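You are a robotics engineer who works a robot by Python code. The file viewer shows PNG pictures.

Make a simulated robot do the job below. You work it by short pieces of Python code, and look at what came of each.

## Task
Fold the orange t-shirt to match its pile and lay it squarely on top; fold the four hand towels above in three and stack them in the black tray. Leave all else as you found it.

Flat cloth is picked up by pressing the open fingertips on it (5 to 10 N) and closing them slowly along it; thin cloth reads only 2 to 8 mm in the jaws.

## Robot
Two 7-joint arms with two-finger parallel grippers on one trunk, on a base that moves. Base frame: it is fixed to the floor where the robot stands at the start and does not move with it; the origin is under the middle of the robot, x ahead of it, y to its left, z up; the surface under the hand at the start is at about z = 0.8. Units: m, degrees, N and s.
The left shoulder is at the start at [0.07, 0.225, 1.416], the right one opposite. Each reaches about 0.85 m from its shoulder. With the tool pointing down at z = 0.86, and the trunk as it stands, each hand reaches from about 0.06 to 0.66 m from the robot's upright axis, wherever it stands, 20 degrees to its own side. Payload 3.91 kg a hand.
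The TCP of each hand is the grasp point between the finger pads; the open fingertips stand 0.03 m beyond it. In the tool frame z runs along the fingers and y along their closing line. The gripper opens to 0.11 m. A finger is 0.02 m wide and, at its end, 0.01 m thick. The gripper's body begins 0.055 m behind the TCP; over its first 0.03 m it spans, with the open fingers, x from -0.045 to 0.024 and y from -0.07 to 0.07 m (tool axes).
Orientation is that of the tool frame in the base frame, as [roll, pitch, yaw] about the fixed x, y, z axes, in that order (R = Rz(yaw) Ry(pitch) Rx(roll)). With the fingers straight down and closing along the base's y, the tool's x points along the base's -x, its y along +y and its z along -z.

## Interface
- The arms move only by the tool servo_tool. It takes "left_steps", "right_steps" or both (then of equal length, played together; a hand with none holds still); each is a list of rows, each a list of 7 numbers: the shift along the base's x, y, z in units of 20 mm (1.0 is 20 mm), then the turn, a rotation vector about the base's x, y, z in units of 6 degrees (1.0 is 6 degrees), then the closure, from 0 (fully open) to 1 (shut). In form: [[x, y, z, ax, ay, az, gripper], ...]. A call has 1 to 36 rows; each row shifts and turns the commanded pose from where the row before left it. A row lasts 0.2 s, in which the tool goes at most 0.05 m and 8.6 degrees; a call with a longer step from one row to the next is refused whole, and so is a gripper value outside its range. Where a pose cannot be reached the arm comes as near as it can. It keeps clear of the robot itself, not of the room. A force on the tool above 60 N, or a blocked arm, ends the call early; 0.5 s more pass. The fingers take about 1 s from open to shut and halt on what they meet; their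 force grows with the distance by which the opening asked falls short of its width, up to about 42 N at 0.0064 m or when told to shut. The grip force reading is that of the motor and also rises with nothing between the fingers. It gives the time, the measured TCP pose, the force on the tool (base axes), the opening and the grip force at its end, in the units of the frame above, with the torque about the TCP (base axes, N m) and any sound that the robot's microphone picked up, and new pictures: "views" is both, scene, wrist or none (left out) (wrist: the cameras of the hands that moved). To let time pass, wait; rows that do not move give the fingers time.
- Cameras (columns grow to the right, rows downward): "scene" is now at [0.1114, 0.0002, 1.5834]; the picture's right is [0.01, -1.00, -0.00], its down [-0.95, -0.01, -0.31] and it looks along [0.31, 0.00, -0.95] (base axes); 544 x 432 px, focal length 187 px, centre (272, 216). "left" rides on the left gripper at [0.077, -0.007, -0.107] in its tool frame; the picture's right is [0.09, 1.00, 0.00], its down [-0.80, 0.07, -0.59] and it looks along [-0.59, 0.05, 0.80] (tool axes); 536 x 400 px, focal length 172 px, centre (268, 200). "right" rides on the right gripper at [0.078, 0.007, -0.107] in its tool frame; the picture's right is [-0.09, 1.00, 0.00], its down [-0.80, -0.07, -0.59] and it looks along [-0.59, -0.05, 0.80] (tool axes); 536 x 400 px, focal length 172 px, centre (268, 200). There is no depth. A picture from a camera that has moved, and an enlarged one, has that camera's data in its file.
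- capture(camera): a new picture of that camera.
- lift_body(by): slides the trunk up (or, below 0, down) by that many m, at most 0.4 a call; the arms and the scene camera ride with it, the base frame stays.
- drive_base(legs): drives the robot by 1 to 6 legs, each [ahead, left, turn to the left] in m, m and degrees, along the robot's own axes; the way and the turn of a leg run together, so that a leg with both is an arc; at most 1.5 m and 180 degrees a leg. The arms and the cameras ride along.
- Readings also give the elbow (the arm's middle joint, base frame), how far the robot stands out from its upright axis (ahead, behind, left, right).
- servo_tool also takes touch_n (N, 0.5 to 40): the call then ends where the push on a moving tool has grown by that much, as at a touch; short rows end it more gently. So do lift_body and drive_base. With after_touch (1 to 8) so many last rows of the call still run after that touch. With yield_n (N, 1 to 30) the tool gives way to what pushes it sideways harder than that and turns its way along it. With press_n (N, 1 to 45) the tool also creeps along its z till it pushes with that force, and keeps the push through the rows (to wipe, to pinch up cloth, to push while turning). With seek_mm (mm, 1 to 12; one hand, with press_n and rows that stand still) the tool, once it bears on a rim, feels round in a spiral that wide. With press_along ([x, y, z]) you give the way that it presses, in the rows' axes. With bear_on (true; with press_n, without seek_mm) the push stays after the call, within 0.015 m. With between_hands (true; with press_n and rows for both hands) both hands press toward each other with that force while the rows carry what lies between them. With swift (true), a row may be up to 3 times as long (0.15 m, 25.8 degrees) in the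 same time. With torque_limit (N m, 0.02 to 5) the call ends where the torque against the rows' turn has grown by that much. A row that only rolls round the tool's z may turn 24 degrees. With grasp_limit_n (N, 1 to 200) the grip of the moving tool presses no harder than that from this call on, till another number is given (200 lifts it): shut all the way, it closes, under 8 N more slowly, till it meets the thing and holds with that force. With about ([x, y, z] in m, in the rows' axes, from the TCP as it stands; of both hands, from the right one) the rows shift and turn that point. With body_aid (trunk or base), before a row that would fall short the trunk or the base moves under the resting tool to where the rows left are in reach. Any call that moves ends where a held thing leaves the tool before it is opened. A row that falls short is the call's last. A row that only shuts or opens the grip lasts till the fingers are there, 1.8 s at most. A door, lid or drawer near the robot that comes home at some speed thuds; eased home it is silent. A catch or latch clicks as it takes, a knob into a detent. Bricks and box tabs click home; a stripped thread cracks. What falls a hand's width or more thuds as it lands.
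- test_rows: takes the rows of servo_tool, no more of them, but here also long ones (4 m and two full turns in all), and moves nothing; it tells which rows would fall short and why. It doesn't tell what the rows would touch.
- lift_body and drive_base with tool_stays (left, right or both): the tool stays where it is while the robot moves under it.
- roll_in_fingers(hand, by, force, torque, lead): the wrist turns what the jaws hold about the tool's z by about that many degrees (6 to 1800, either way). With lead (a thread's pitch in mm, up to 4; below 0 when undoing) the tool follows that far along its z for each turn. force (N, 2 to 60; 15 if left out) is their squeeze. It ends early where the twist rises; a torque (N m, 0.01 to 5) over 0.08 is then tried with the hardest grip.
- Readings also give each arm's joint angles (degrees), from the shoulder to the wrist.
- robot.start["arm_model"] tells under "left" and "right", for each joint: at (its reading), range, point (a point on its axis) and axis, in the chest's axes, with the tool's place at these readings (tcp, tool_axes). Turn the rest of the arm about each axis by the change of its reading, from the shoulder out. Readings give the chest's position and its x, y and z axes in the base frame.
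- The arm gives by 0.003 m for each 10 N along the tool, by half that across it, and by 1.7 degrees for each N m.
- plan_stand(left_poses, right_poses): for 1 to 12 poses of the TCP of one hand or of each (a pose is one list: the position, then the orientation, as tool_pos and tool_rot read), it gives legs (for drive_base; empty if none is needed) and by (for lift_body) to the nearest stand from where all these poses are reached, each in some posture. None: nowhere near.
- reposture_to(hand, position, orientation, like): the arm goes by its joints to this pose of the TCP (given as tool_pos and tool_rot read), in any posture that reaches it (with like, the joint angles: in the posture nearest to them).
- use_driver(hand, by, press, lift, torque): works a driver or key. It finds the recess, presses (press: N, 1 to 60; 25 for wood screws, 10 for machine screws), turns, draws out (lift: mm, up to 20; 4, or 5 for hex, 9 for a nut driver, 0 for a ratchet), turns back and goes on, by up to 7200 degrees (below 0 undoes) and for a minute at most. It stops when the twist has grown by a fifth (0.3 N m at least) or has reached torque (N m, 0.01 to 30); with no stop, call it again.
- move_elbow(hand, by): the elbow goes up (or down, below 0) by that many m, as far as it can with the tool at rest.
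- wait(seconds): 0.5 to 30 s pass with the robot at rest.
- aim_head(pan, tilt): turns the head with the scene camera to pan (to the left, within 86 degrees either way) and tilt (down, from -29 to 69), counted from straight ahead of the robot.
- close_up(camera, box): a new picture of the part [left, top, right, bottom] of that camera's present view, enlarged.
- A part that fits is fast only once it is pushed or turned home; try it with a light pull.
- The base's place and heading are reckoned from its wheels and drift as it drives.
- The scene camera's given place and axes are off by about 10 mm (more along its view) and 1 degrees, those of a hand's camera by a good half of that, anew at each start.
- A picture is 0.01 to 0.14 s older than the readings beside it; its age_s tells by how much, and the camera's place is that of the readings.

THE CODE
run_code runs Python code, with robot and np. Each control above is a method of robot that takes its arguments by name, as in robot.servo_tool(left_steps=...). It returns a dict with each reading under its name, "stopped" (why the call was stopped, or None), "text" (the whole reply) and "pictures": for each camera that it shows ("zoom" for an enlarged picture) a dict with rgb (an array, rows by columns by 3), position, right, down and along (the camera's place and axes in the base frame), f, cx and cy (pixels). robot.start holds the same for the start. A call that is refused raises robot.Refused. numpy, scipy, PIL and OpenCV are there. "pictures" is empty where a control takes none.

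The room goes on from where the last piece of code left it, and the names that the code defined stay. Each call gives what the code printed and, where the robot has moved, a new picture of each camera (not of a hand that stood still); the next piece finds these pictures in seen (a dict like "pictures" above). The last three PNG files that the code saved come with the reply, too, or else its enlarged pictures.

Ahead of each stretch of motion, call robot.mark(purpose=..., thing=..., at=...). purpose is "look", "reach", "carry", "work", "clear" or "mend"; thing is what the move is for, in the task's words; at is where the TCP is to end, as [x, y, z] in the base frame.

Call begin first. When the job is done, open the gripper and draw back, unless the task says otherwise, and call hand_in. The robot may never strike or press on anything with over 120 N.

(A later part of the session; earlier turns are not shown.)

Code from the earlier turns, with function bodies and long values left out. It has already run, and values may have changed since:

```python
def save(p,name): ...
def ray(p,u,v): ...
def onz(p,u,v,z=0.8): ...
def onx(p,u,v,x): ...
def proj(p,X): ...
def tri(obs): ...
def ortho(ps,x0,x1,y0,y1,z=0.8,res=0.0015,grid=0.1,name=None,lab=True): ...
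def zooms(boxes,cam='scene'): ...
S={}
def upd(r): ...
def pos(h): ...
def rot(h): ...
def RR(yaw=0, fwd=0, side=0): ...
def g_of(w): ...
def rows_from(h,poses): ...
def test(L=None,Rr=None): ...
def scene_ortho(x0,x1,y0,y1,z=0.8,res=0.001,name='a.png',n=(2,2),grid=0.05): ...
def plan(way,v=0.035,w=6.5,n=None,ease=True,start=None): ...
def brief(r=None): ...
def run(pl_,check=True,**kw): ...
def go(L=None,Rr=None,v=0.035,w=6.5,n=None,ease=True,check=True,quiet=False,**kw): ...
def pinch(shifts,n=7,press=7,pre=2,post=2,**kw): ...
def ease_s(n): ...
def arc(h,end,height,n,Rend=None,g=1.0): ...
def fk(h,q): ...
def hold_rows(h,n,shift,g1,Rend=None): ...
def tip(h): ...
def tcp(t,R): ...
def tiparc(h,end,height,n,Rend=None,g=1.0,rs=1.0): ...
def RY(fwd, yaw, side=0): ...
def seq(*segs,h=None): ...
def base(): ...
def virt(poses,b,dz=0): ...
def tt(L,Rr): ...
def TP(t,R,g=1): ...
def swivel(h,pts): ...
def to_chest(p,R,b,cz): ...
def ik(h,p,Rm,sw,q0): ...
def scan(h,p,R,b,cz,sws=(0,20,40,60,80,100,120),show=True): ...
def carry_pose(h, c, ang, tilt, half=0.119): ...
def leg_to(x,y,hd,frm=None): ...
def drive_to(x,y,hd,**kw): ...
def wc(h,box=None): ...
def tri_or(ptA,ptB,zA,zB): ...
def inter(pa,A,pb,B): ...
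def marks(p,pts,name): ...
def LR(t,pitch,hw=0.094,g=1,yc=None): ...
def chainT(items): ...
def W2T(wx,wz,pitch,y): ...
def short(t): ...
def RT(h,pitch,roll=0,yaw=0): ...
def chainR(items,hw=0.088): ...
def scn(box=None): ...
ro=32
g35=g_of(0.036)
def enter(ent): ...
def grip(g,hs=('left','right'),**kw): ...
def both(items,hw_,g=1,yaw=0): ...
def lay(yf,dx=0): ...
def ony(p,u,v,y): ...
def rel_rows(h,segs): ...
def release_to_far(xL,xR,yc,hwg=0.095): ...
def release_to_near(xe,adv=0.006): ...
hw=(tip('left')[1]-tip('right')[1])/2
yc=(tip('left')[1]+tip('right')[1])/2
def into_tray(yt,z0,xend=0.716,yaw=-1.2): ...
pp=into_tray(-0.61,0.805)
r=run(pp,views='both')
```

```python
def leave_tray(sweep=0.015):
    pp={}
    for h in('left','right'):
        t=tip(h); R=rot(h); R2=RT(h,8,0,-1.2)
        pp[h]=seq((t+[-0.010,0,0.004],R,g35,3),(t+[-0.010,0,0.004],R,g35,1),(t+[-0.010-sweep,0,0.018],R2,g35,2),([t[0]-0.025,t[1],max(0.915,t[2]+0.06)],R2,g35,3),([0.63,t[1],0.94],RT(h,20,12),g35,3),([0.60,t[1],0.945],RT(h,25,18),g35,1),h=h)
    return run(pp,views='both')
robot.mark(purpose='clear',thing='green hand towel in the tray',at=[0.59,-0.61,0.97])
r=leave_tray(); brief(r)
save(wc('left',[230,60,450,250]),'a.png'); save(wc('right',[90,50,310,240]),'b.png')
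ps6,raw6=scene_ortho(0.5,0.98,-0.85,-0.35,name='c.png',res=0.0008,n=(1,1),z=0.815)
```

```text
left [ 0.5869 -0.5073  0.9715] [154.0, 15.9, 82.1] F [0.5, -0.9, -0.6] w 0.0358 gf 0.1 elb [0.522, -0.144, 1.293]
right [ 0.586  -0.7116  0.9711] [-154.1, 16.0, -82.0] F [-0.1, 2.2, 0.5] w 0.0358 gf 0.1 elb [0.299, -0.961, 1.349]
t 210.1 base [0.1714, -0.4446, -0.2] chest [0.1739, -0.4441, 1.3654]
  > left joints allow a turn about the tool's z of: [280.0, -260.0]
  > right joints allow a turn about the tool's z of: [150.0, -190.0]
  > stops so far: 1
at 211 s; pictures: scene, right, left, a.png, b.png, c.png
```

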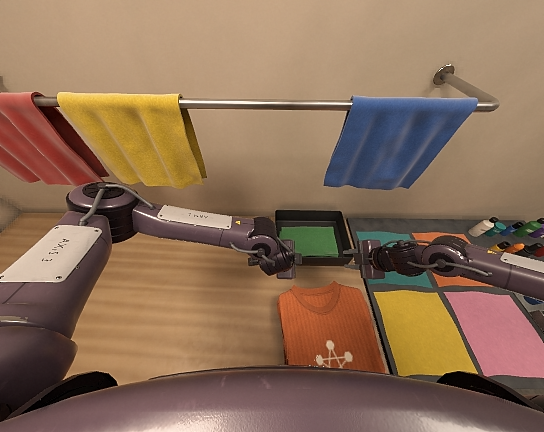

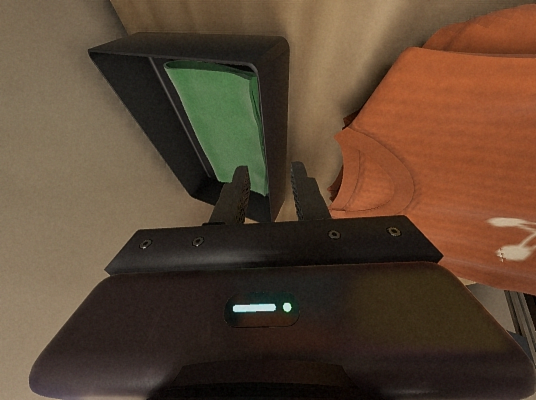

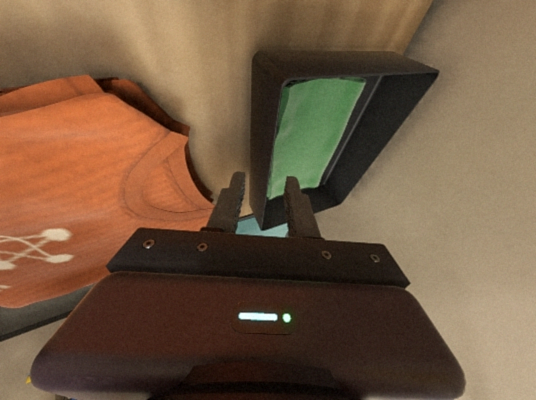

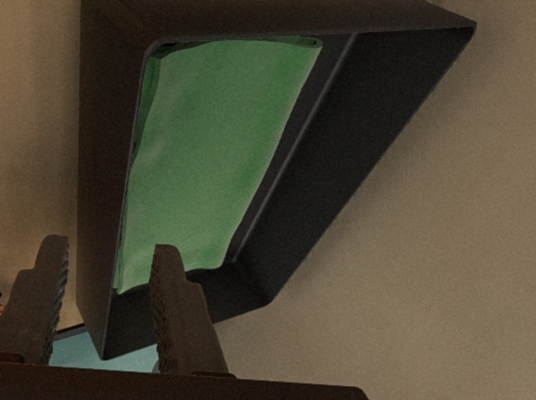

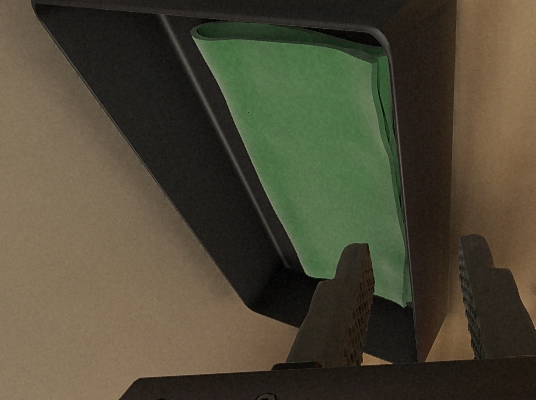

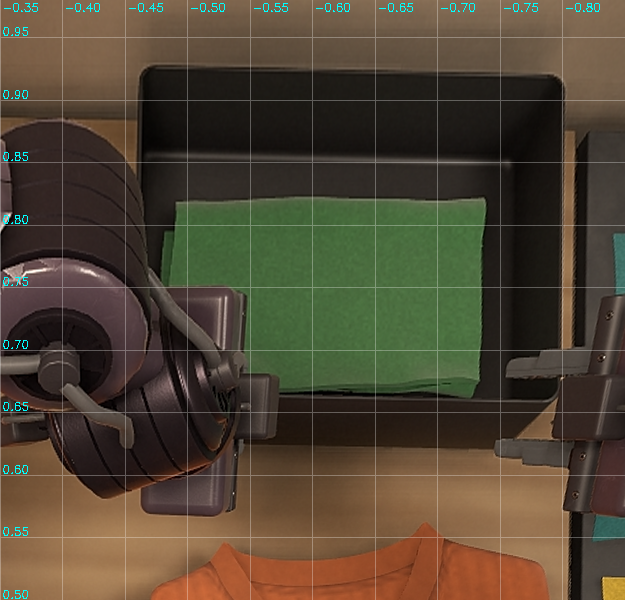

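```python
print(S['left_joint angles'],S['right_joint angles'])
zb=scn([315,85,490,200]); cl,cr=None,None
p=scn(); cl,cr=onx(p,325,186,0.70),onx(p,406,188,0.70); print(cl,cr)
yb_=(cl[1]+cr[1])/2
def towel_chain(b,dz,y,ypull,bf,dzf,lead):
    it=[(t,p_,r_,b,dz) for t,p_,r_ in lead]
    it+=[([0.655,y,1.05],100,ro,b,dz),([0.665,y,1.125],145,ro,b,dz),([0.69,y,1.2],145,ro,b,dz),([0.71,y,1.23],145,ro,b,dz),([0.65,y,1.24],140,ro,b,dz),([0.57,y,1.32],130,ro,b,dz),([0.51,y*.75+ypull*.25,1.45],118,ro,b,dz),([0.47,(y+ypull)/2,1.58],110,ro,b,dz),([0.45,ypull,1.66],105,ro,b,dz)]
    yf=bf[1]
    it+=[([0.57,yf,1.48],88,ro,bf,dzf),([0.62,yf,1.28],68,ro,bf,dzf),([0.612,yf,1.205],58,ro,bf,dzf),([0.53,yf,1.16],46,ro,bf,dzf),([0.42,yf,1.075],29,ro,bf,dzf),([0.32,yf,0.985],13,ro,bf,dzf),([0.255,yf,0.92],2,ro,bf,dzf),([0.403,yf,0.824],-13,ro,bf,dzf),([0.6,yf,0.805],-3,0,bf,dzf)]
    return chainR(it,hw=0.084)
for b,dz in (((0.0,-0.54,-4),-0.06),((0.0,-0.54,0),-0.06),((-0.03,-0.59,0),-0.1),((0.0,-0.54,-4),-0.03)):
    for yp in (yb_,yb_+0.08):
        print(b,dz,round(yp,2),short(tt(*towel_chain(b,dz,yb_,yp,(0.035,-0.25,0),0,[([0.52,yb_,0.93],30,ro),([0.58,yb_,0.98],55,ro)]))))
```

```text
[76.7, 17.8, -108.2, 105.8, -46.8, -39.6, 70.6] [84.6, 81.3, -121.0, 119.8, -26.7, -13.5, 20.4]
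[ 0.7    -0.5917  1.1999] [ 0.7    -0.8208  1.1915]
(0.0, -0.54, -4) -0.06 -0.71 every row is in reach
(0.0, -0.54, -4) -0.06 -0.63 every row is in reach
(0.0, -0.54, 0) -0.06 -0.71 every row is in reach
(0.0, -0.54, 0) -0.06 -0.63 every row is in reach
(-0.03, -0.59, 0) -0.1 -0.71 every row is in reach
(-0.03, -0.59, 0) -0.1 -0.63 every row is in reach
(0.0, -0.54, -4) -0.03 -0.71 every row is in reach
(0.0, -0.54, -4) -0.03 -0.63 every row is in reach
at 211 s; pictures: scene, 480_zoom.png
```

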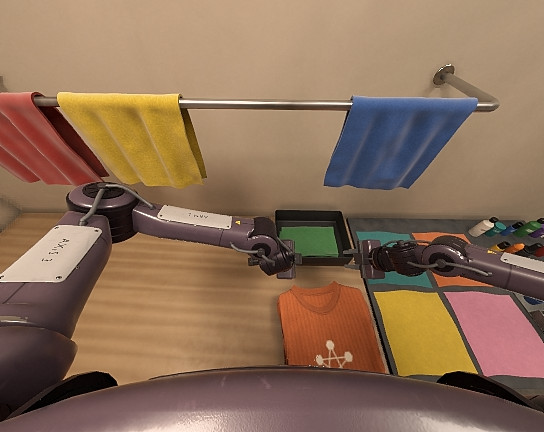

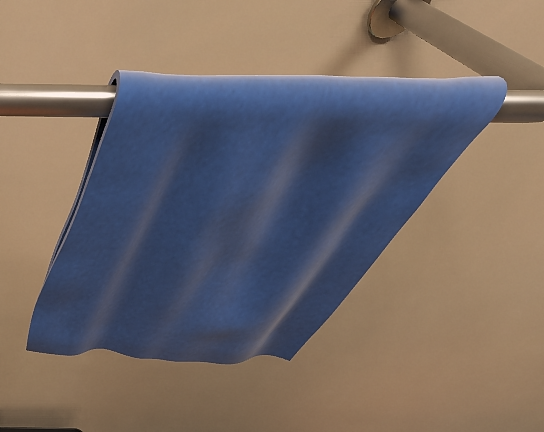

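```python
ok=None
for b in ((0.0,-0.54,-4),(0.005,-0.535,-5),(0.0,-0.54,0)):
    t=tt(*towel_chain(b,0,yb_,yb_+0.06,(0.035,-0.25,0),0,[([0.52,yb_,0.95],35,ro),([0.58,yb_,0.98],55,ro)])); print(b,short(t))
    if ok is None and 'every row' in t: ok=b
def approach(y,lead=True):
    it=([([0.52,y,0.95],35,ro)] if lead else [])+[([0.58,y,0.985],57,ro),([0.65,y,1.055],100,ro)]
    L,Rr=both(it,0.086,g=g35); L2,R2=both([([0.665,y,1.13],145,ro)],0.10,g=g35)
    return plan({'left':L+L2,'right':Rr+R2},v=0.04,w=7.5)
if ok:
    robot.mark(purpose='reach',thing='blue hand towel',at=[0.69,float(yb_),1.2])
    r=drive_to(*ok); brief(r)
    r=run(approach(yb_),views='both'); brief(r)
    ZL=wc('left',[150,60,400,250]); ZR=wc('right',[140,50,390,240]); save(ZL,'a.png'); save(ZR,'b.png')
    c=proj(scn(),[0.7,yb_,1.19]); ZS=scn([int(c[0]-60),int(c[1]-45),int(c[0]+60),int(c[1]+50)]); save(ZS,'c.png')
```

```text
(0.0, -0.54, -4) every row is in reach
(0.005, -0.535, -5) left: row 11, 12, 13, 14, 15, 17, 18, 19, 20 (row 11: the arm would meet the robot's body; short by 0.055 m and 3.0 degrees
(0.0, -0.54, 0) left: row 11 (row 11: the arm would meet the robot's body; short by 0.059 m and 4.0 degrees
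left [ 0.4062 -0.6315  0.9726] [153.8, 15.8, 78.2] F [-1.3, -2.1, -1.0] w 0.0358 gf 0.1 elb [0.37, -0.262, 1.293]
right [ 0.3925 -0.8352  0.9715] [-153.7, 16.3, -85.8] F [-1.3, -0.4, -0.1] w 0.0358 gf 0.1 elb [0.095, -1.063, 1.349]
t 212.3 base [-0.0028, -0.5339, -3.7] chest [-0.0054, -0.5432, 1.3654]
  > stops so far: 1
left [ 0.6547 -0.5884  1.1068] [39.8, -25.9, 70.2] F [-4.5, 0.2, -2.7] w 0.0358 gf 0.1 elb [0.282, -0.397, 1.155]
right [ 0.6562 -0.8216  1.1053] [-39.7, -25.8, -70.2] F [1.3, 2.4, -0.9] w 0.0358 gf 0.1 elb [0.28, -0.829, 1.18]
t 217.8 base [-0.0028, -0.5339, -3.7] chest [0.0043, -0.5383, 1.3657]
  > left joints allow a turn about the tool's z of: [110.0, -320.0]
  > right joints allow a turn about the tool's z of: [250.0, -100.0]
  > stops so far: 1
at 218 s; pictures: scene, right, left, a.png, b.png, c.png
```

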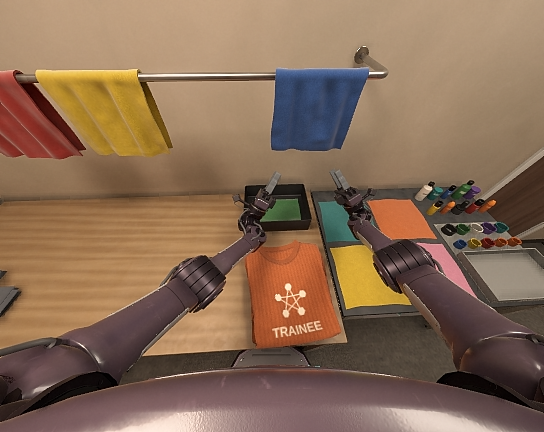

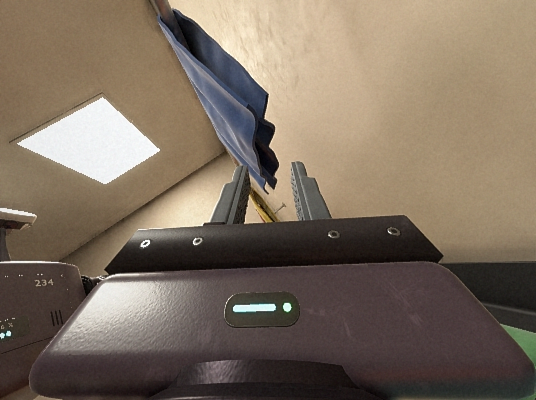

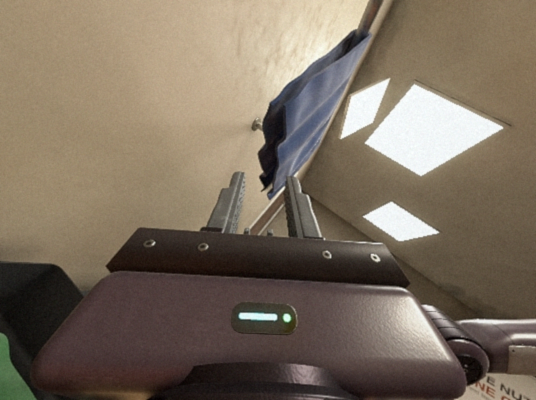

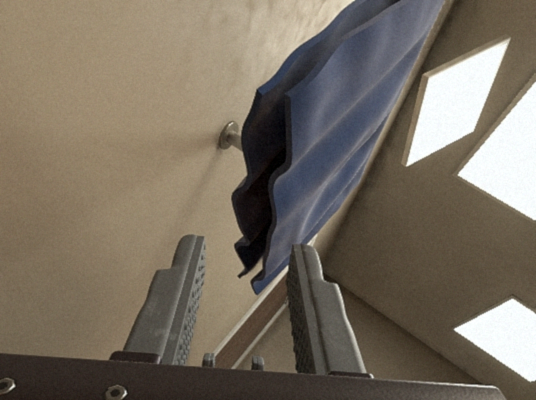

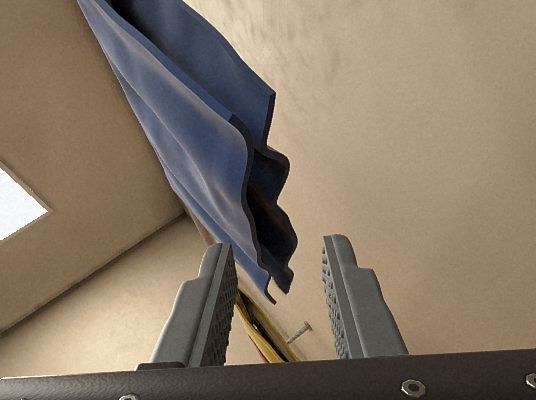

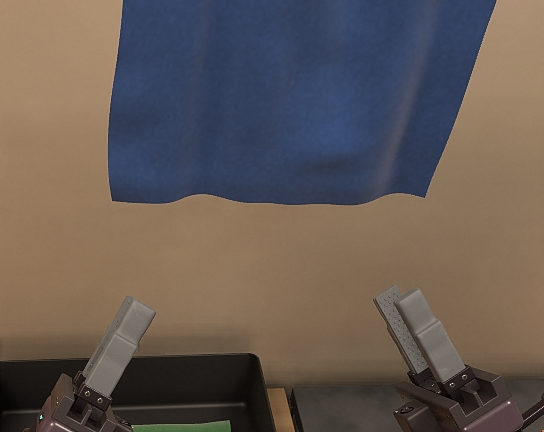

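```python
def corners(fl,fr,rl,rr):
    FL=tri([(ZL,*fl[0]),(ZR,*fl[1]),(ZS,*fl[2])]); FR=tri([(ZL,*fr[0]),(ZR,*fr[1]),(ZS,*fr[2])])
    RL_=tri([(ZL,*rl[0]),(ZR,*rl[1])]); RR_=tri([(ZL,*rr[0]),(ZR,*rr[1])])
    print('FL',FL,'FR',FR,'RL',RL_,'RR',RR_)
    def bright(p):
        q=dict(p); q['rgb']=(255*(p['rgb']/255.)**0.6).astype(np.uint8); return q
    yl=np.round(FL[1],2); yr=np.round(FR[1],2)
    ortho([bright(ZL)],0.66,0.76,yl-0.09,yl+0.03,z=FL[2],res=0.00025,grid=0.01,name='a.png')
    ortho([bright(ZR)],0.66,0.76,yr-0.03,yr+0.09,z=FR[2],res=0.00025,grid=0.01,name='b.png')
    print('left view y from',yl+0.03,' right view y from',yr+0.09)
    return FL,FR
FL,FR=corners([(286,95),(275,303),(112,201)],[(255,293),(230,120),(426,198)],[(259,91),(287,293)],[(240,277),(274,94)])
```

```text
FL [ 0.7031 -0.5836  1.1977] FR [ 0.6953 -0.8175  1.1948] RL [ 0.718  -0.5866  1.1962] RR [ 0.7209 -0.8124  1.197 ]
left view y from -0.5499999999999999  right view y from -0.73
at 218 s; pictures: a.png, b.png
```

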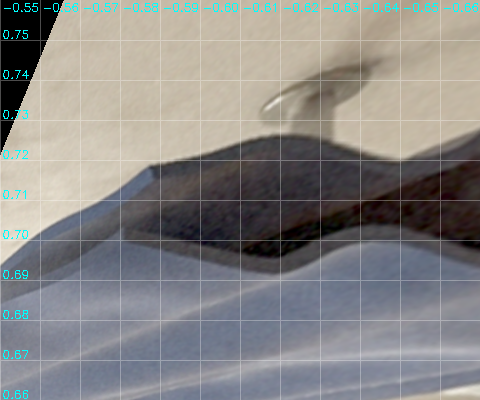

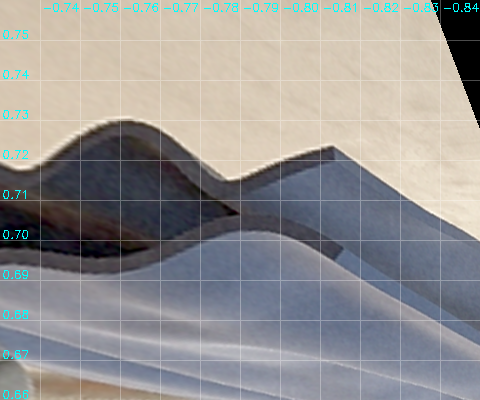

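```python
def entry_std(h,gx,cy,hz):
    s=1 if h=='left' else -1; R=RT(h,145,ro); d=R.apply([0,0,1])
    c=np.array([gx-0.019,cy-s*0.019,hz+0.015])
    return [TP(c+[-0.002,0,-0.035],R,g35),TP(c,R,g35),TP(c+0.012*d,R,g35),TP(c+0.024*d,R,g35)]
def entry_corner(h,gx,cy,hz):
    s=1 if h=='left' else -1; R=RT(h,145,ro)
    return [TP([gx-0.021,cy+s*0.010,hz-0.018],R,g35),TP([gx-0.019,cy+s*0.003,hz+0.018],R,g35),TP([gx-0.011,cy-s*0.012,hz+0.023],R,g35),TP([gx-0.003,cy-s*0.029,hz+0.034],R,g35)]
r=go(entry_std('left',0.7085,-0.583,1.197),entry_corner('right',0.7095,-0.816,1.196),v=0.012,views='both')
save(wc('left',[170,70,370,240]),'a.png'); save(wc('right',[170,60,370,230]),'b.png')
```

```text
left [ 0.6869 -0.5985  1.2083] [39.3, -25.6, 70.3] F [-2.9, 0.3, -4.8] w 0.0358 gf 0.0 elb [0.308, -0.34, 1.168]
right [ 0.6903 -0.802   1.2113] [-39.5, -25.3, -70.3] F [0.0, 1.7, 0.0] w 0.0358 gf 0.1 elb [0.247, -0.88, 1.167]
t 221.0 base [-0.0028, -0.5339, -3.7] chest [0.0046, -0.5383, 1.3657]
  > left joints allow a turn about the tool's z of: [140.0, -340.0]
  > right joints allow a turn about the tool's z of: [300.0, -150.0]
  > stops so far: 1
at 221 s; pictures: scene, right, left, a.png, b.png
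```

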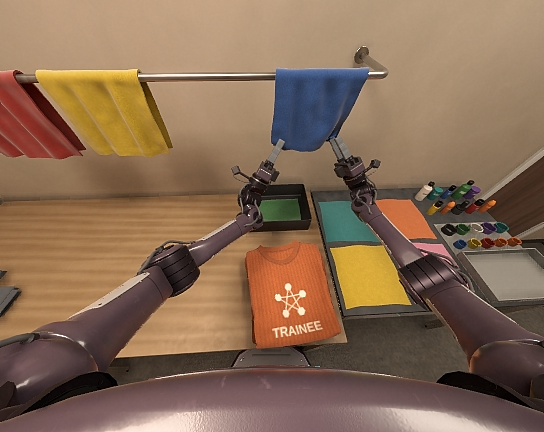

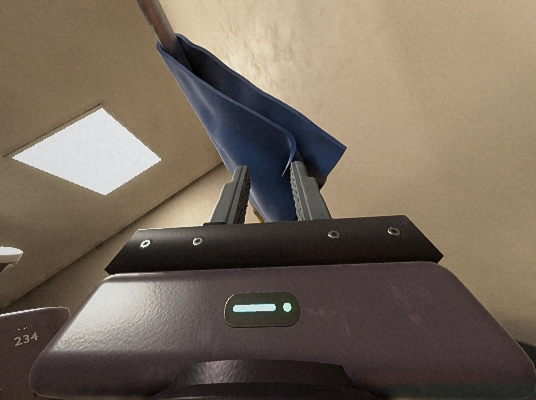

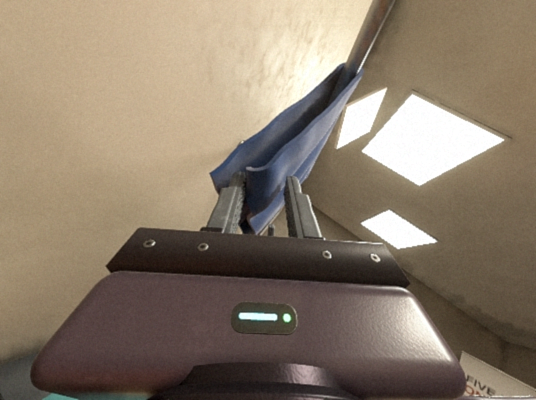

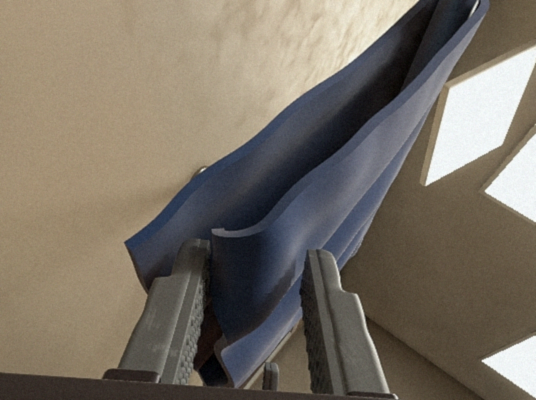

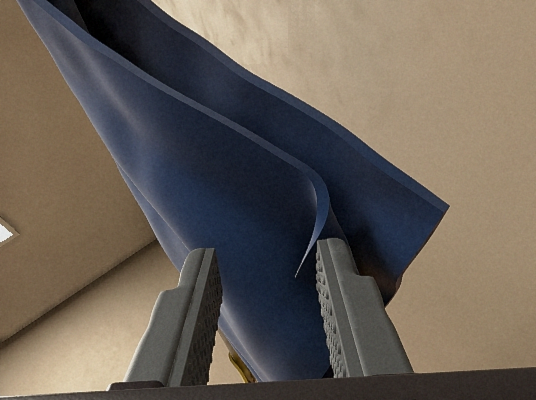

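```python
save(scn([258,105,358,185]),'c.png')
def bright(p,gm=0.6):
    q=dict(p); q['rgb']=(255*(p['rgb']/255.)**gm).astype(np.uint8); return q
save(bright(wc('left',[200,140,320,245])),'a.png'); save(bright(wc('right',[230,115,360,235])),'b.png')
print(tip('left'),tip('right'))
```

```text
[ 0.7014 -0.6143  1.2292] [ 0.7049 -0.7863  1.2322]
at 221 s; pictures: c.png, a.png, b.png
```

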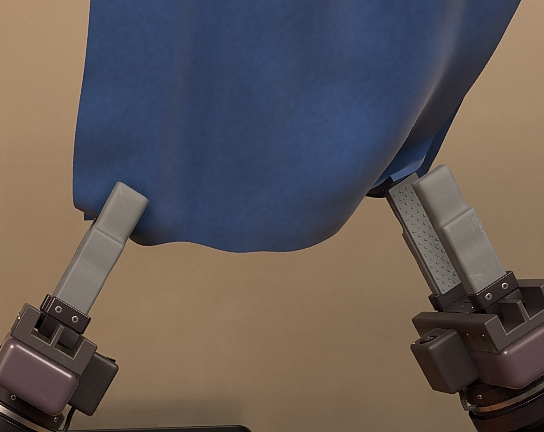

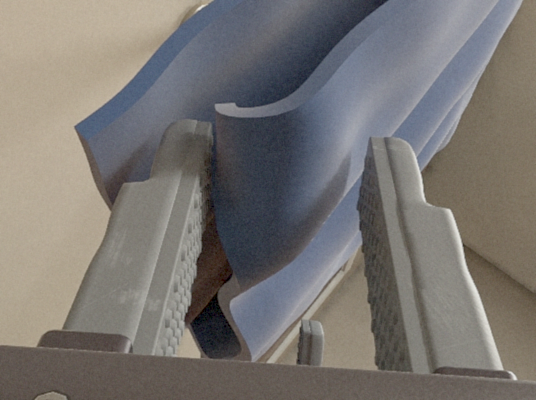

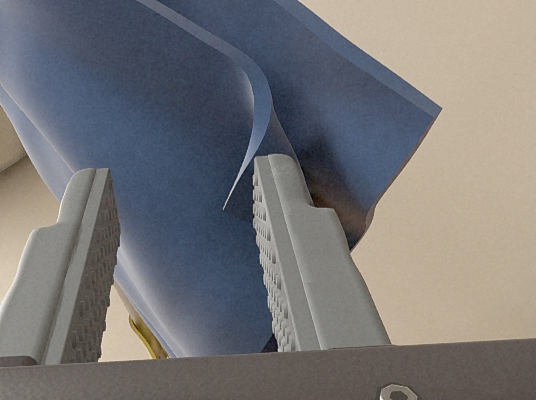

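```python
robot.mark(purpose='mend',thing='blue hand towel, caught hem',at=[0.68,float(yb_),1.19])
g46=g_of(0.046)
r=go([TP([0.692,-0.602,1.214],RT('left',145,ro),g46)],[TP([0.692,-0.811,1.214],RT('right',145,ro),g46)],v=0.008,views='both')
save(scn([258,105,358,185]),'c.png')
zl=wc('left',[190,110,330,235]); zr=wc('right',[210,100,350,225])
save(bright(zl),'a.png'); save(bright(zr),'b.png')
print(tip('left'),tip('right'))
```

```text
left [ 0.6775 -0.5861  1.1934] [39.7, -25.6, 70.0] F [-4.8, -0.1, -1.2] w 0.0467 gf 0.0 elb [0.301, -0.328, 1.159]
right [ 0.6771 -0.8273  1.1928] [-39.5, -26.0, -70.7] F [0.8, 1.5, 0.4] w 0.0457 gf 0.0 elb [0.239, -0.886, 1.164]
t 223.3 base [-0.0028, -0.5339, -3.7] chest [0.0044, -0.5383, 1.3657]
  > left joints allow a turn about the tool's z of: [140.0, -340.0]
  > right joints allow a turn about the tool's z of: [290.0, -140.0]
  > stops so far: 1
[ 0.6921 -0.602   1.2142] [ 0.6918 -0.8114  1.2136]
at 224 s; pictures: scene, right, left, c.png, a.png, b.png
```

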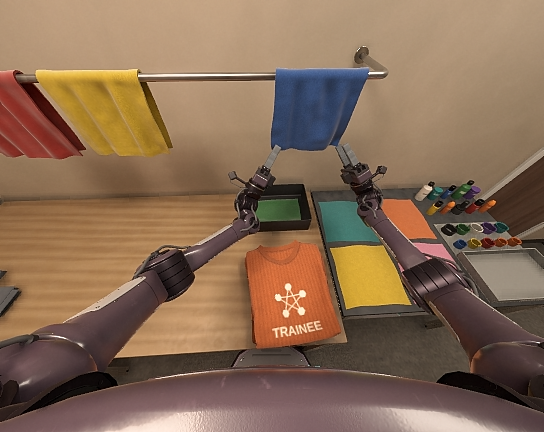

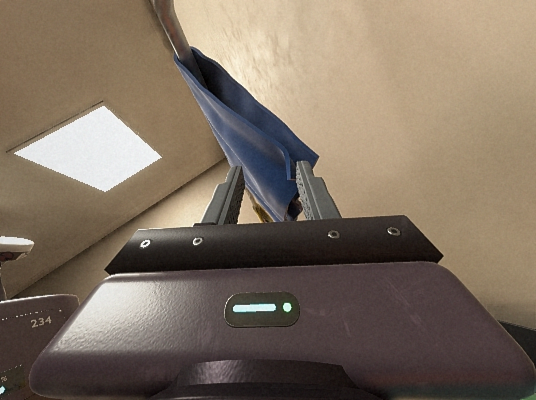

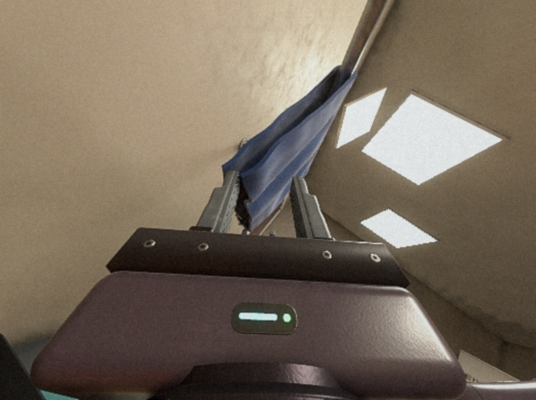

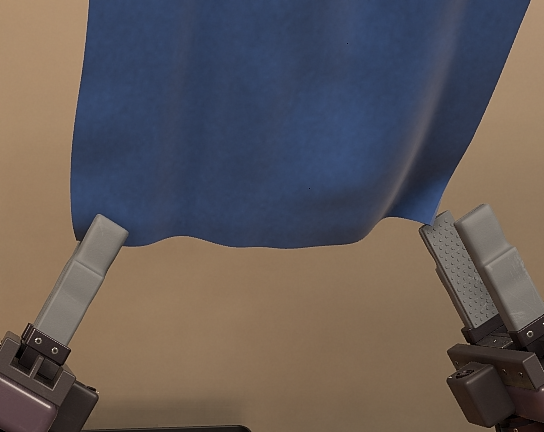

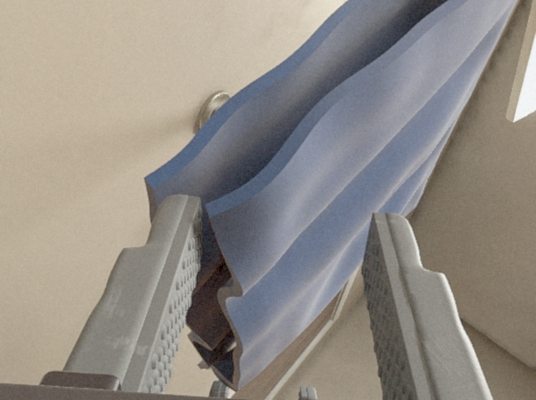

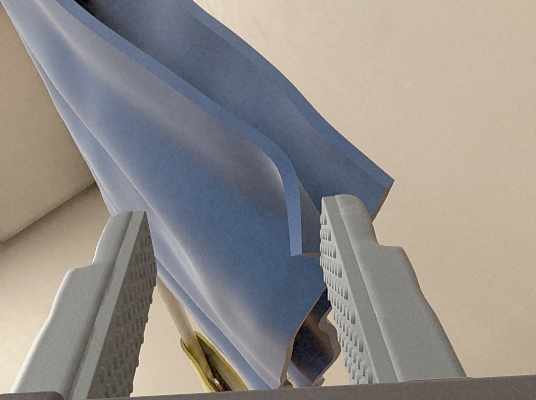

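```python
zs_=scn([258,105,358,185])
print('R front corner',tri([(zr,292,255),(zs_,432,224)]),'L front corner',tri([(zl,207,205),(zs_,76,240)]))
ortho([bright(zl)],0.66,0.76,-0.67,-0.55,z=1.198,res=0.00025,grid=0.01,name='a.png')
ortho([bright(zr)],0.66,0.76,-0.85,-0.73,z=1.198,res=0.00025,grid=0.01,name='b.png')
for h,w_ in (('left',0.0467),('right',0.0457)):
    R=rot(h); m=R.apply([0,1,0]); m=m if m[0]>0 else -m; xx=R.apply([1,0,0])
    print(h,'rear pad tip corners',tip(h)+m*w_/2+xx*0.009,tip(h)+m*w_/2-xx*0.009)
```

```text
R front corner [ 0.7007 -0.8074  1.2012] L front corner [ 0.7073 -0.5847  1.2009]
left rear pad tip corners [ 0.714  -0.5945  1.2047] [ 0.7084 -0.6097  1.1969]
right rear pad tip corners [ 0.7132 -0.8192  1.2045] [ 0.7078 -0.804   1.1966]
at 224 s; pictures: a.png, b.png
```

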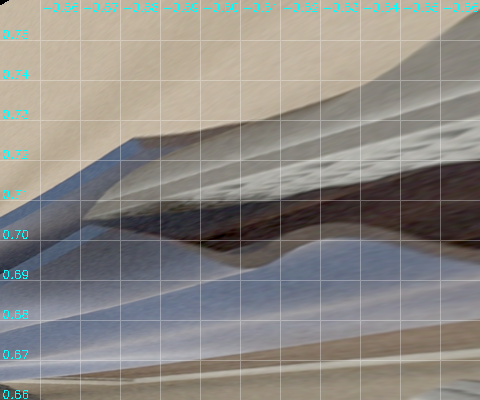

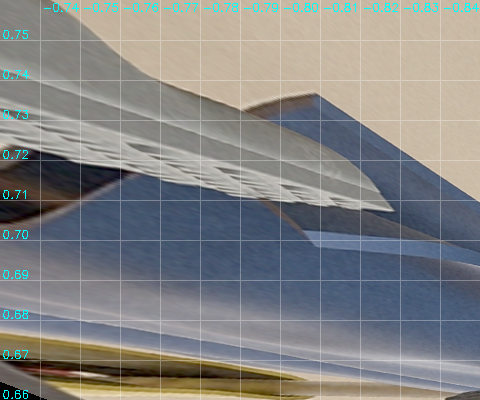

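```python
g52=g_of(0.052); RL=RT('left',145,ro); RRr=RT('right',145,ro)
r=go([TP([0.697,-0.602,1.217],RL,g52),TP([0.703,-0.608,1.225],RL,g52),TP([0.708,-0.614,1.233],RL,g52)],[TP([0.705,-0.812,1.218],RRr,g52),TP([0.714,-0.802,1.227],RRr,g52),TP([0.721,-0.788,1.235],RRr,g52)],v=0.007,views='both')
save(scn([258,105,358,185]),'c.png')
zl=wc('left',[190,110,330,235]); zr=wc('right',[210,100,350,225])
save(bright(zl),'a.png'); save(bright(zr),'b.png')
```

```text
left [ 0.6932 -0.5987  1.2118] [39.8, -25.7, 70.4] F [-3.9, 0.5, -2.7] w 0.0517 gf 0.0 elb [0.31, -0.342, 1.171]
right [ 0.7067 -0.8035  1.2139] [-39.5, -25.9, -70.3] F [1.2, -0.1, 0.8] w 0.0517 gf 0.1 elb [0.267, -0.867, 1.182]
t 225.8 base [-0.0028, -0.5339, -3.7] chest [0.0046, -0.5382, 1.3657]
  > left joints allow a turn about the tool's z of: [130.0, -340.0]
  > right joints allow a turn about the tool's z of: [280.0, -130.0]
  > stops so far: 1
at 226 s; pictures: scene, right, left, c.png, a.png, b.png
```

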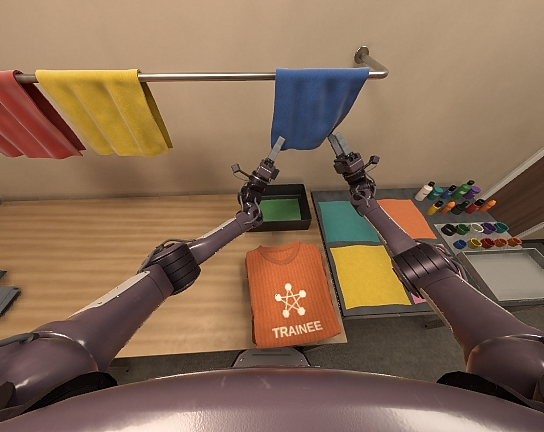

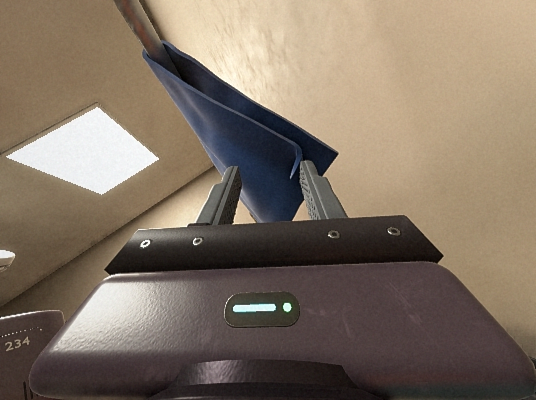

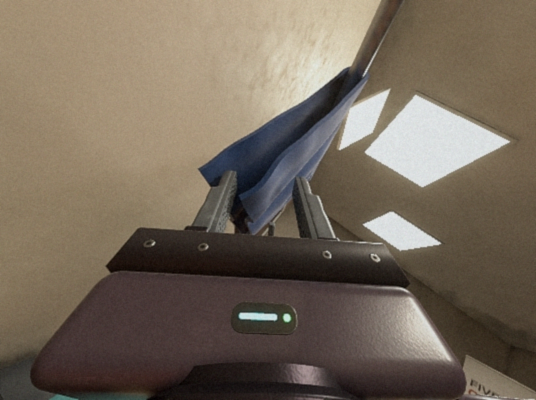

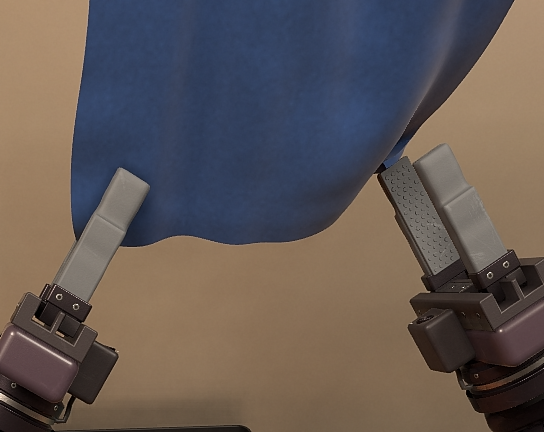

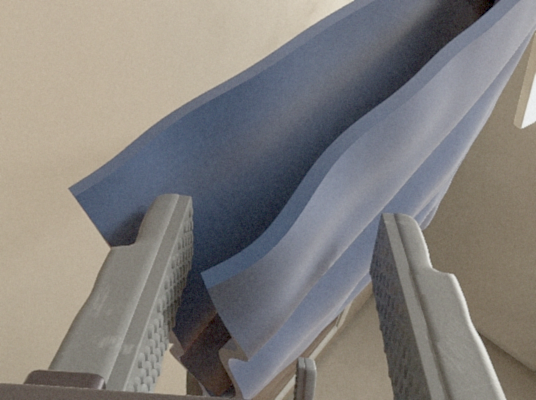

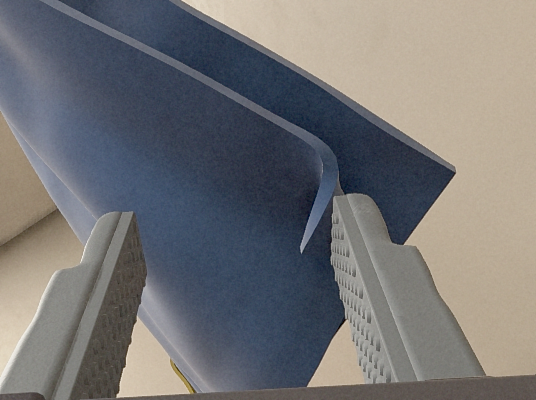

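```python
r=grip(1.0,hs=('left',)); print(S['left_grip_width'])
r=go([TP([0.69,-0.612,1.234],RL,1),TP([0.645,-0.607,1.245],RT('left',141,ro),1)],[TP([0.706,-0.812,1.20],RRr,g46),TP([0.672,-0.818,1.165],RRr,g46)],v=0.012,views='both')
ZS=scn([258,105,358,185]); save(ZS,'c.png')
ZL=wc('left',[170,90,350,240]); ZR=wc('right',[180,80,350,225])
save(bright(ZL),'a.png'); save(bright(ZR),'b.png')
```

```text
0.004
left [ 0.6283 -0.5921  1.2251] [43.6, -24.4, 68.6] F [-2.8, -0.4, -2.8] w 0.004 gf 10.6 elb [0.298, -0.251, 1.165]
right [ 0.6575 -0.8336  1.1448] [-39.5, -25.7, -69.8] F [0.9, 3.3, -0.8] w 0.0448 gf 0.0 elb [0.238, -0.873, 1.155]
t 234.3 base [-0.0028, -0.5339, -3.7] chest [0.004, -0.5381, 1.3646]
  > left joints allow a turn about the tool's z of: [130.0, -290.0]
  > right joints allow a turn about the tool's z of: [260.0, -120.0]
  > stops so far: 1
at 235 s; pictures: scene, right, left, c.png, a.png, b.png
```

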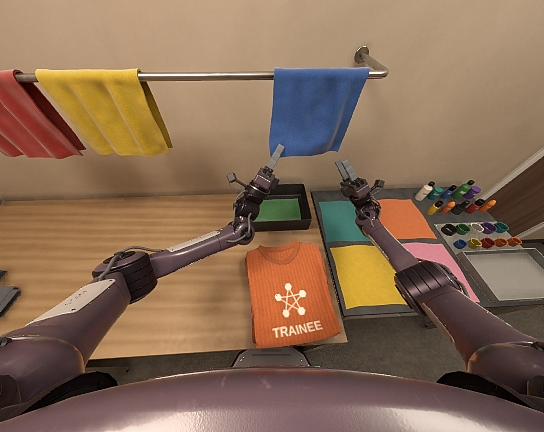

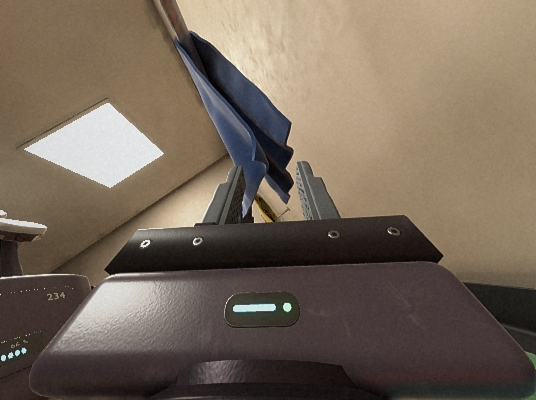

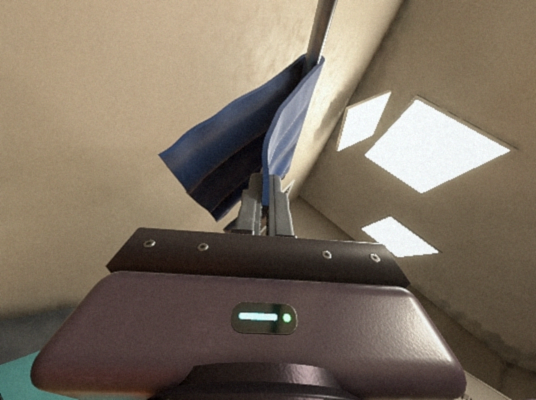

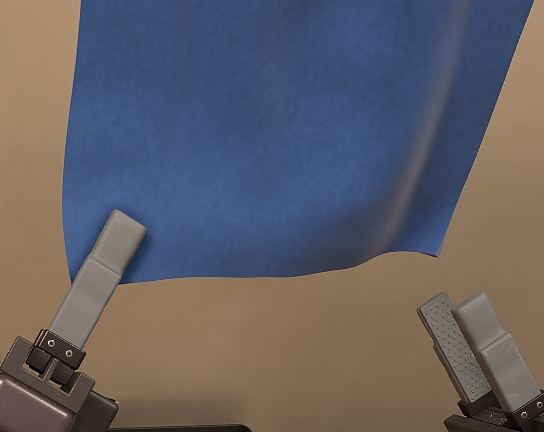

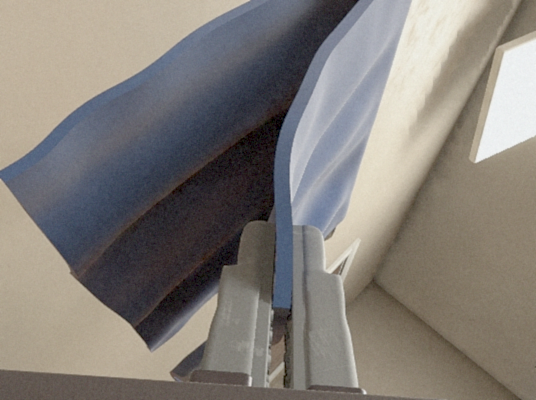

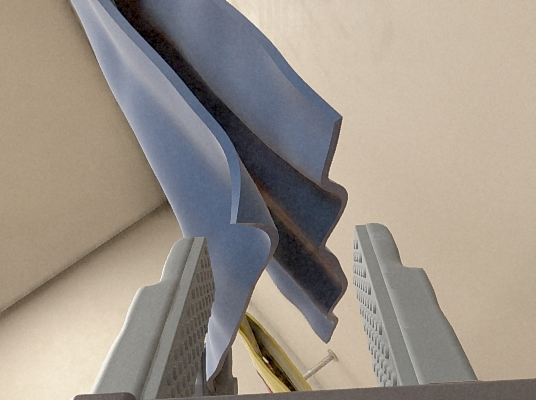

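```python
C=tri([(ZR,234,224),(ZS,437,257)]); print(C, tri([(ZR,274,238),(ZS,395,251)]))
ortho([bright(ZR)],0.66,0.76,-0.85,-0.73,z=C[2],res=0.00025,grid=0.01,name='a.png')
_=ortho([bright(ZR)],0.66,0.76,-0.85,-0.73,z=1.197,res=0.00025,grid=0.01,name='b.png')
```

```text
[ 0.6712 -0.8024  1.1967] [ 0.6853 -0.7816  1.193 ]
at 235 s; pictures: a.png, b.png
```

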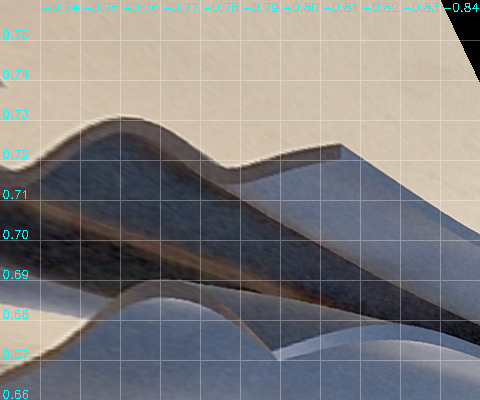

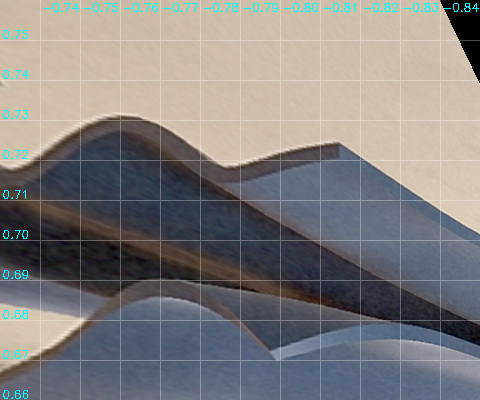

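```python
robot.mark(purpose='reach',thing='blue hand towel, right corner',at=[0.68,-0.785,1.21])
c=np.array([0.683,-0.783,1.215]); d=RRr.apply([0,0,1])
r=go(None,[TP(c+[-0.002,-0.003,-0.03],RRr,g46),TP(c,RRr,g46),TP(c+0.022*d,RRr,g46)],v=0.012,views='both')
ZS=scn([258,105,358,185]); save(ZS,'c.png')
save(bright(wc('right',[190,90,350,230])),'b.png')
```

```text
left [ 0.6287 -0.5918  1.2255] [43.6, -24.4, 68.6] F [-3.1, -0.4, -2.0] w 0.0038 gf 10.8 elb [0.299, -0.251, 1.166]
right [ 0.6783 -0.7877  1.2087] [-39.5, -25.6, -70.3] F [0.8, 3.5, 1.3] w 0.0448 gf 0.1 elb [0.234, -0.886, 1.158]
t 237.9 base [-0.0028, -0.5339, -3.7] chest [0.0041, -0.538, 1.3646]
  > right joints allow a turn about the tool's z of: [310.0, -150.0]
  > stops so far: 1
at 238 s; pictures: scene, right, c.png, b.png
```

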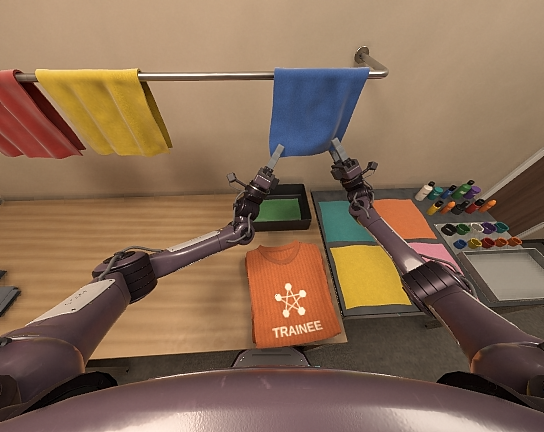

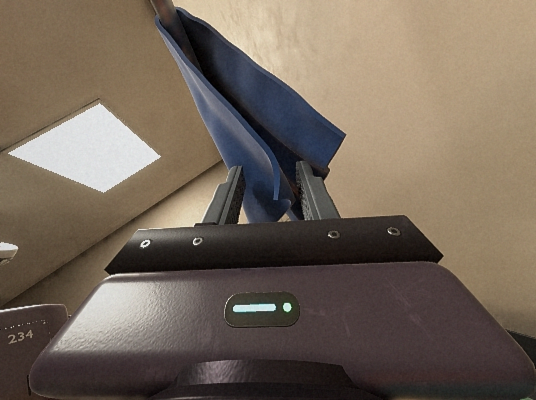

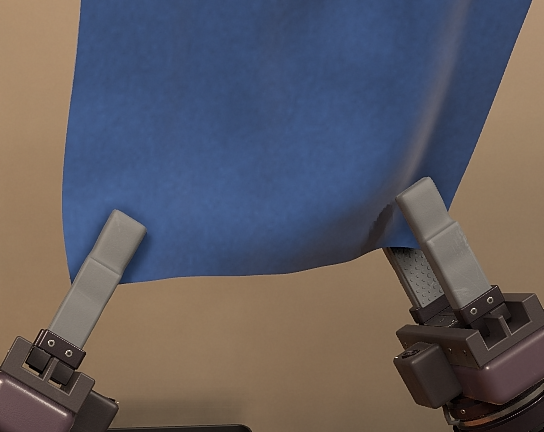

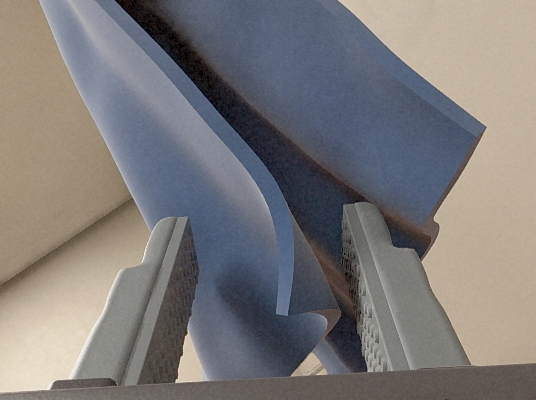

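```python
r=grip(1.0,hs=('right',)); print(S['right_grip_width'],tip('left'),tip('right'))
hw=0.084; yg=(tip('left')[1]+tip('right')[1])/2
bf=(0.035,-0.25,0)
def rest_chain(yf):
    return [([0.57,yf,1.48],88,ro),([0.62,yf,1.28],68,ro),([0.612,yf,1.205],58,ro),([0.53,yf,1.16],46,ro),([0.42,yf,1.075],29,ro),([0.32,yf,0.985],13,ro),([0.255,yf,0.92],2,ro),([0.403,yf,0.824],-13,ro),([0.6,yf,0.805],-3,0)]
sel=None
for dy,zt,xt in ((0.06,1.68,0.45),(0.09,1.68,0.46),(0.06,1.65,0.44),(0.03,1.68,0.45),(0.12,1.66,0.46)):
    pull=[([0.635,yg,1.25],139,ro),([0.57,yg,1.32],130,ro),([0.51,yg+dy*.2,1.45],118,ro),([0.47,yg+dy*.55,1.58],110,ro),([xt,yg+dy,zt],105,ro)]
    L,Rr=both(pull,hw); L2,R2=both(rest_chain(-0.25),hw)
    pl_=plan({'left':L,'right':Rr},v=0.03)
    t=tt(pl_['left']+virt(L2,bf),pl_['right']+virt(R2,bf)); print(dy,zt,short(t))
    if sel is None and 'every row' in t: sel=pl_
if sel:
    robot.mark(purpose='carry',thing='blue hand towel, off the rail to the table',at=[0.45,float(yg),1.68])
    r=run(sel,views='both'); brief(r)
```

```text
0.0037 [ 0.6447 -0.6077  1.2453] [ 0.6935 -0.771   1.2304]
0.06 1.68 every row is in reach
0.09 1.68 every row is in reach
0.06 1.65 every row is in reach
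0.03 1.68 every row is in reach
0.12 1.66 every row is in reach
left [ 0.4257 -0.5296  1.6729] [77.1, -8.0, 58.9] F [-2.3, 1.5, -2.5] w 0.0038 gf 10.3 elb [0.352, -0.206, 1.444]
right [ 0.4255 -0.73    1.6735] [-77.1, -7.9, -58.8] F [1.8, 0.3, -0.1] w 0.0037 gf 11.2 elb [-0.05, -0.981, 1.549]
t 248.7 base [-0.0028, -0.5339, -3.7] chest [0.0013, -0.5378, 1.3654]
  > left joints allow a turn about the tool's z of: [220.0, -140.0]
  > right joints allow a turn about the tool's z of: [130.0, -220.0]
  > stops so far: 1
at 249 s; pictures: scene, right, left
```

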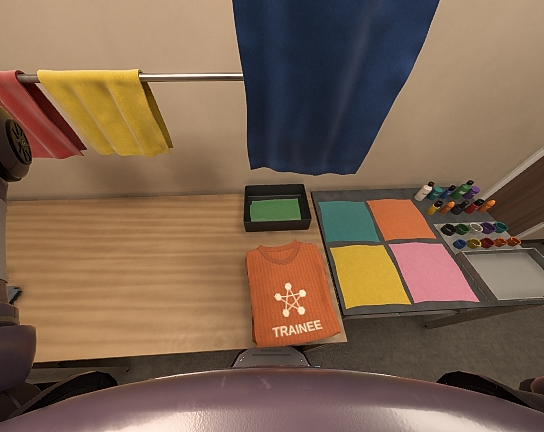

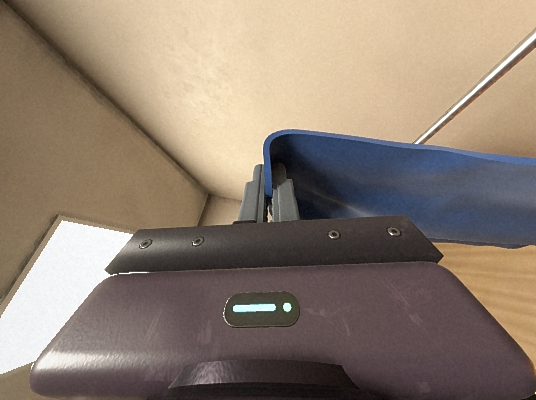

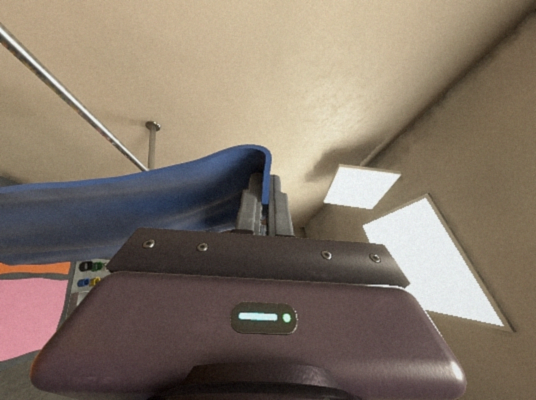

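```python
r=drive_to(0.035,-0.25,0); yf=S['robot x, y, heading'][1]; print(S['robot x, y, heading'])
pp=lay(yf); print(len(pp['left']))
r=run(pp,views='both'); brief(r)
def table_view(z=0.806,name='c.png',x0=0.15):
    y=round(S['robot x, y, heading'][1]*20)/20
    ps,raw=scene_ortho(x0,0.75,y-0.25,y+0.25,name=name,res=0.0008,n=(1,2),z=z); return raw,(0.75,y+0.25,0.0008)
raw,geo=table_view()
```

```text
[0.0395, -0.2519, -0.4]
32
right hand would fall short: row 30, 31, 32 (row 30: joint 1, 2 at its end (1 is at the shoulder); short by 0.03 m and 4.0 degrees; another posture of the arm reaches the last pose; with body_aid the robot looks for a place from which the rows are in reach)
Traceback (most recent call last):
  File "code92", line 4, in <module>
    r=run(pp,views='both'); brief(r)
  File "code13", line 37, in run
    if bad: print(t['text']); raise Exception('would fall short')
                              ^^^^^^^^^^^^^^^^^^^^^^^^^^^^^^^^^^^
Exception: would fall short
at 254 s; pictures: scene, right, left
```

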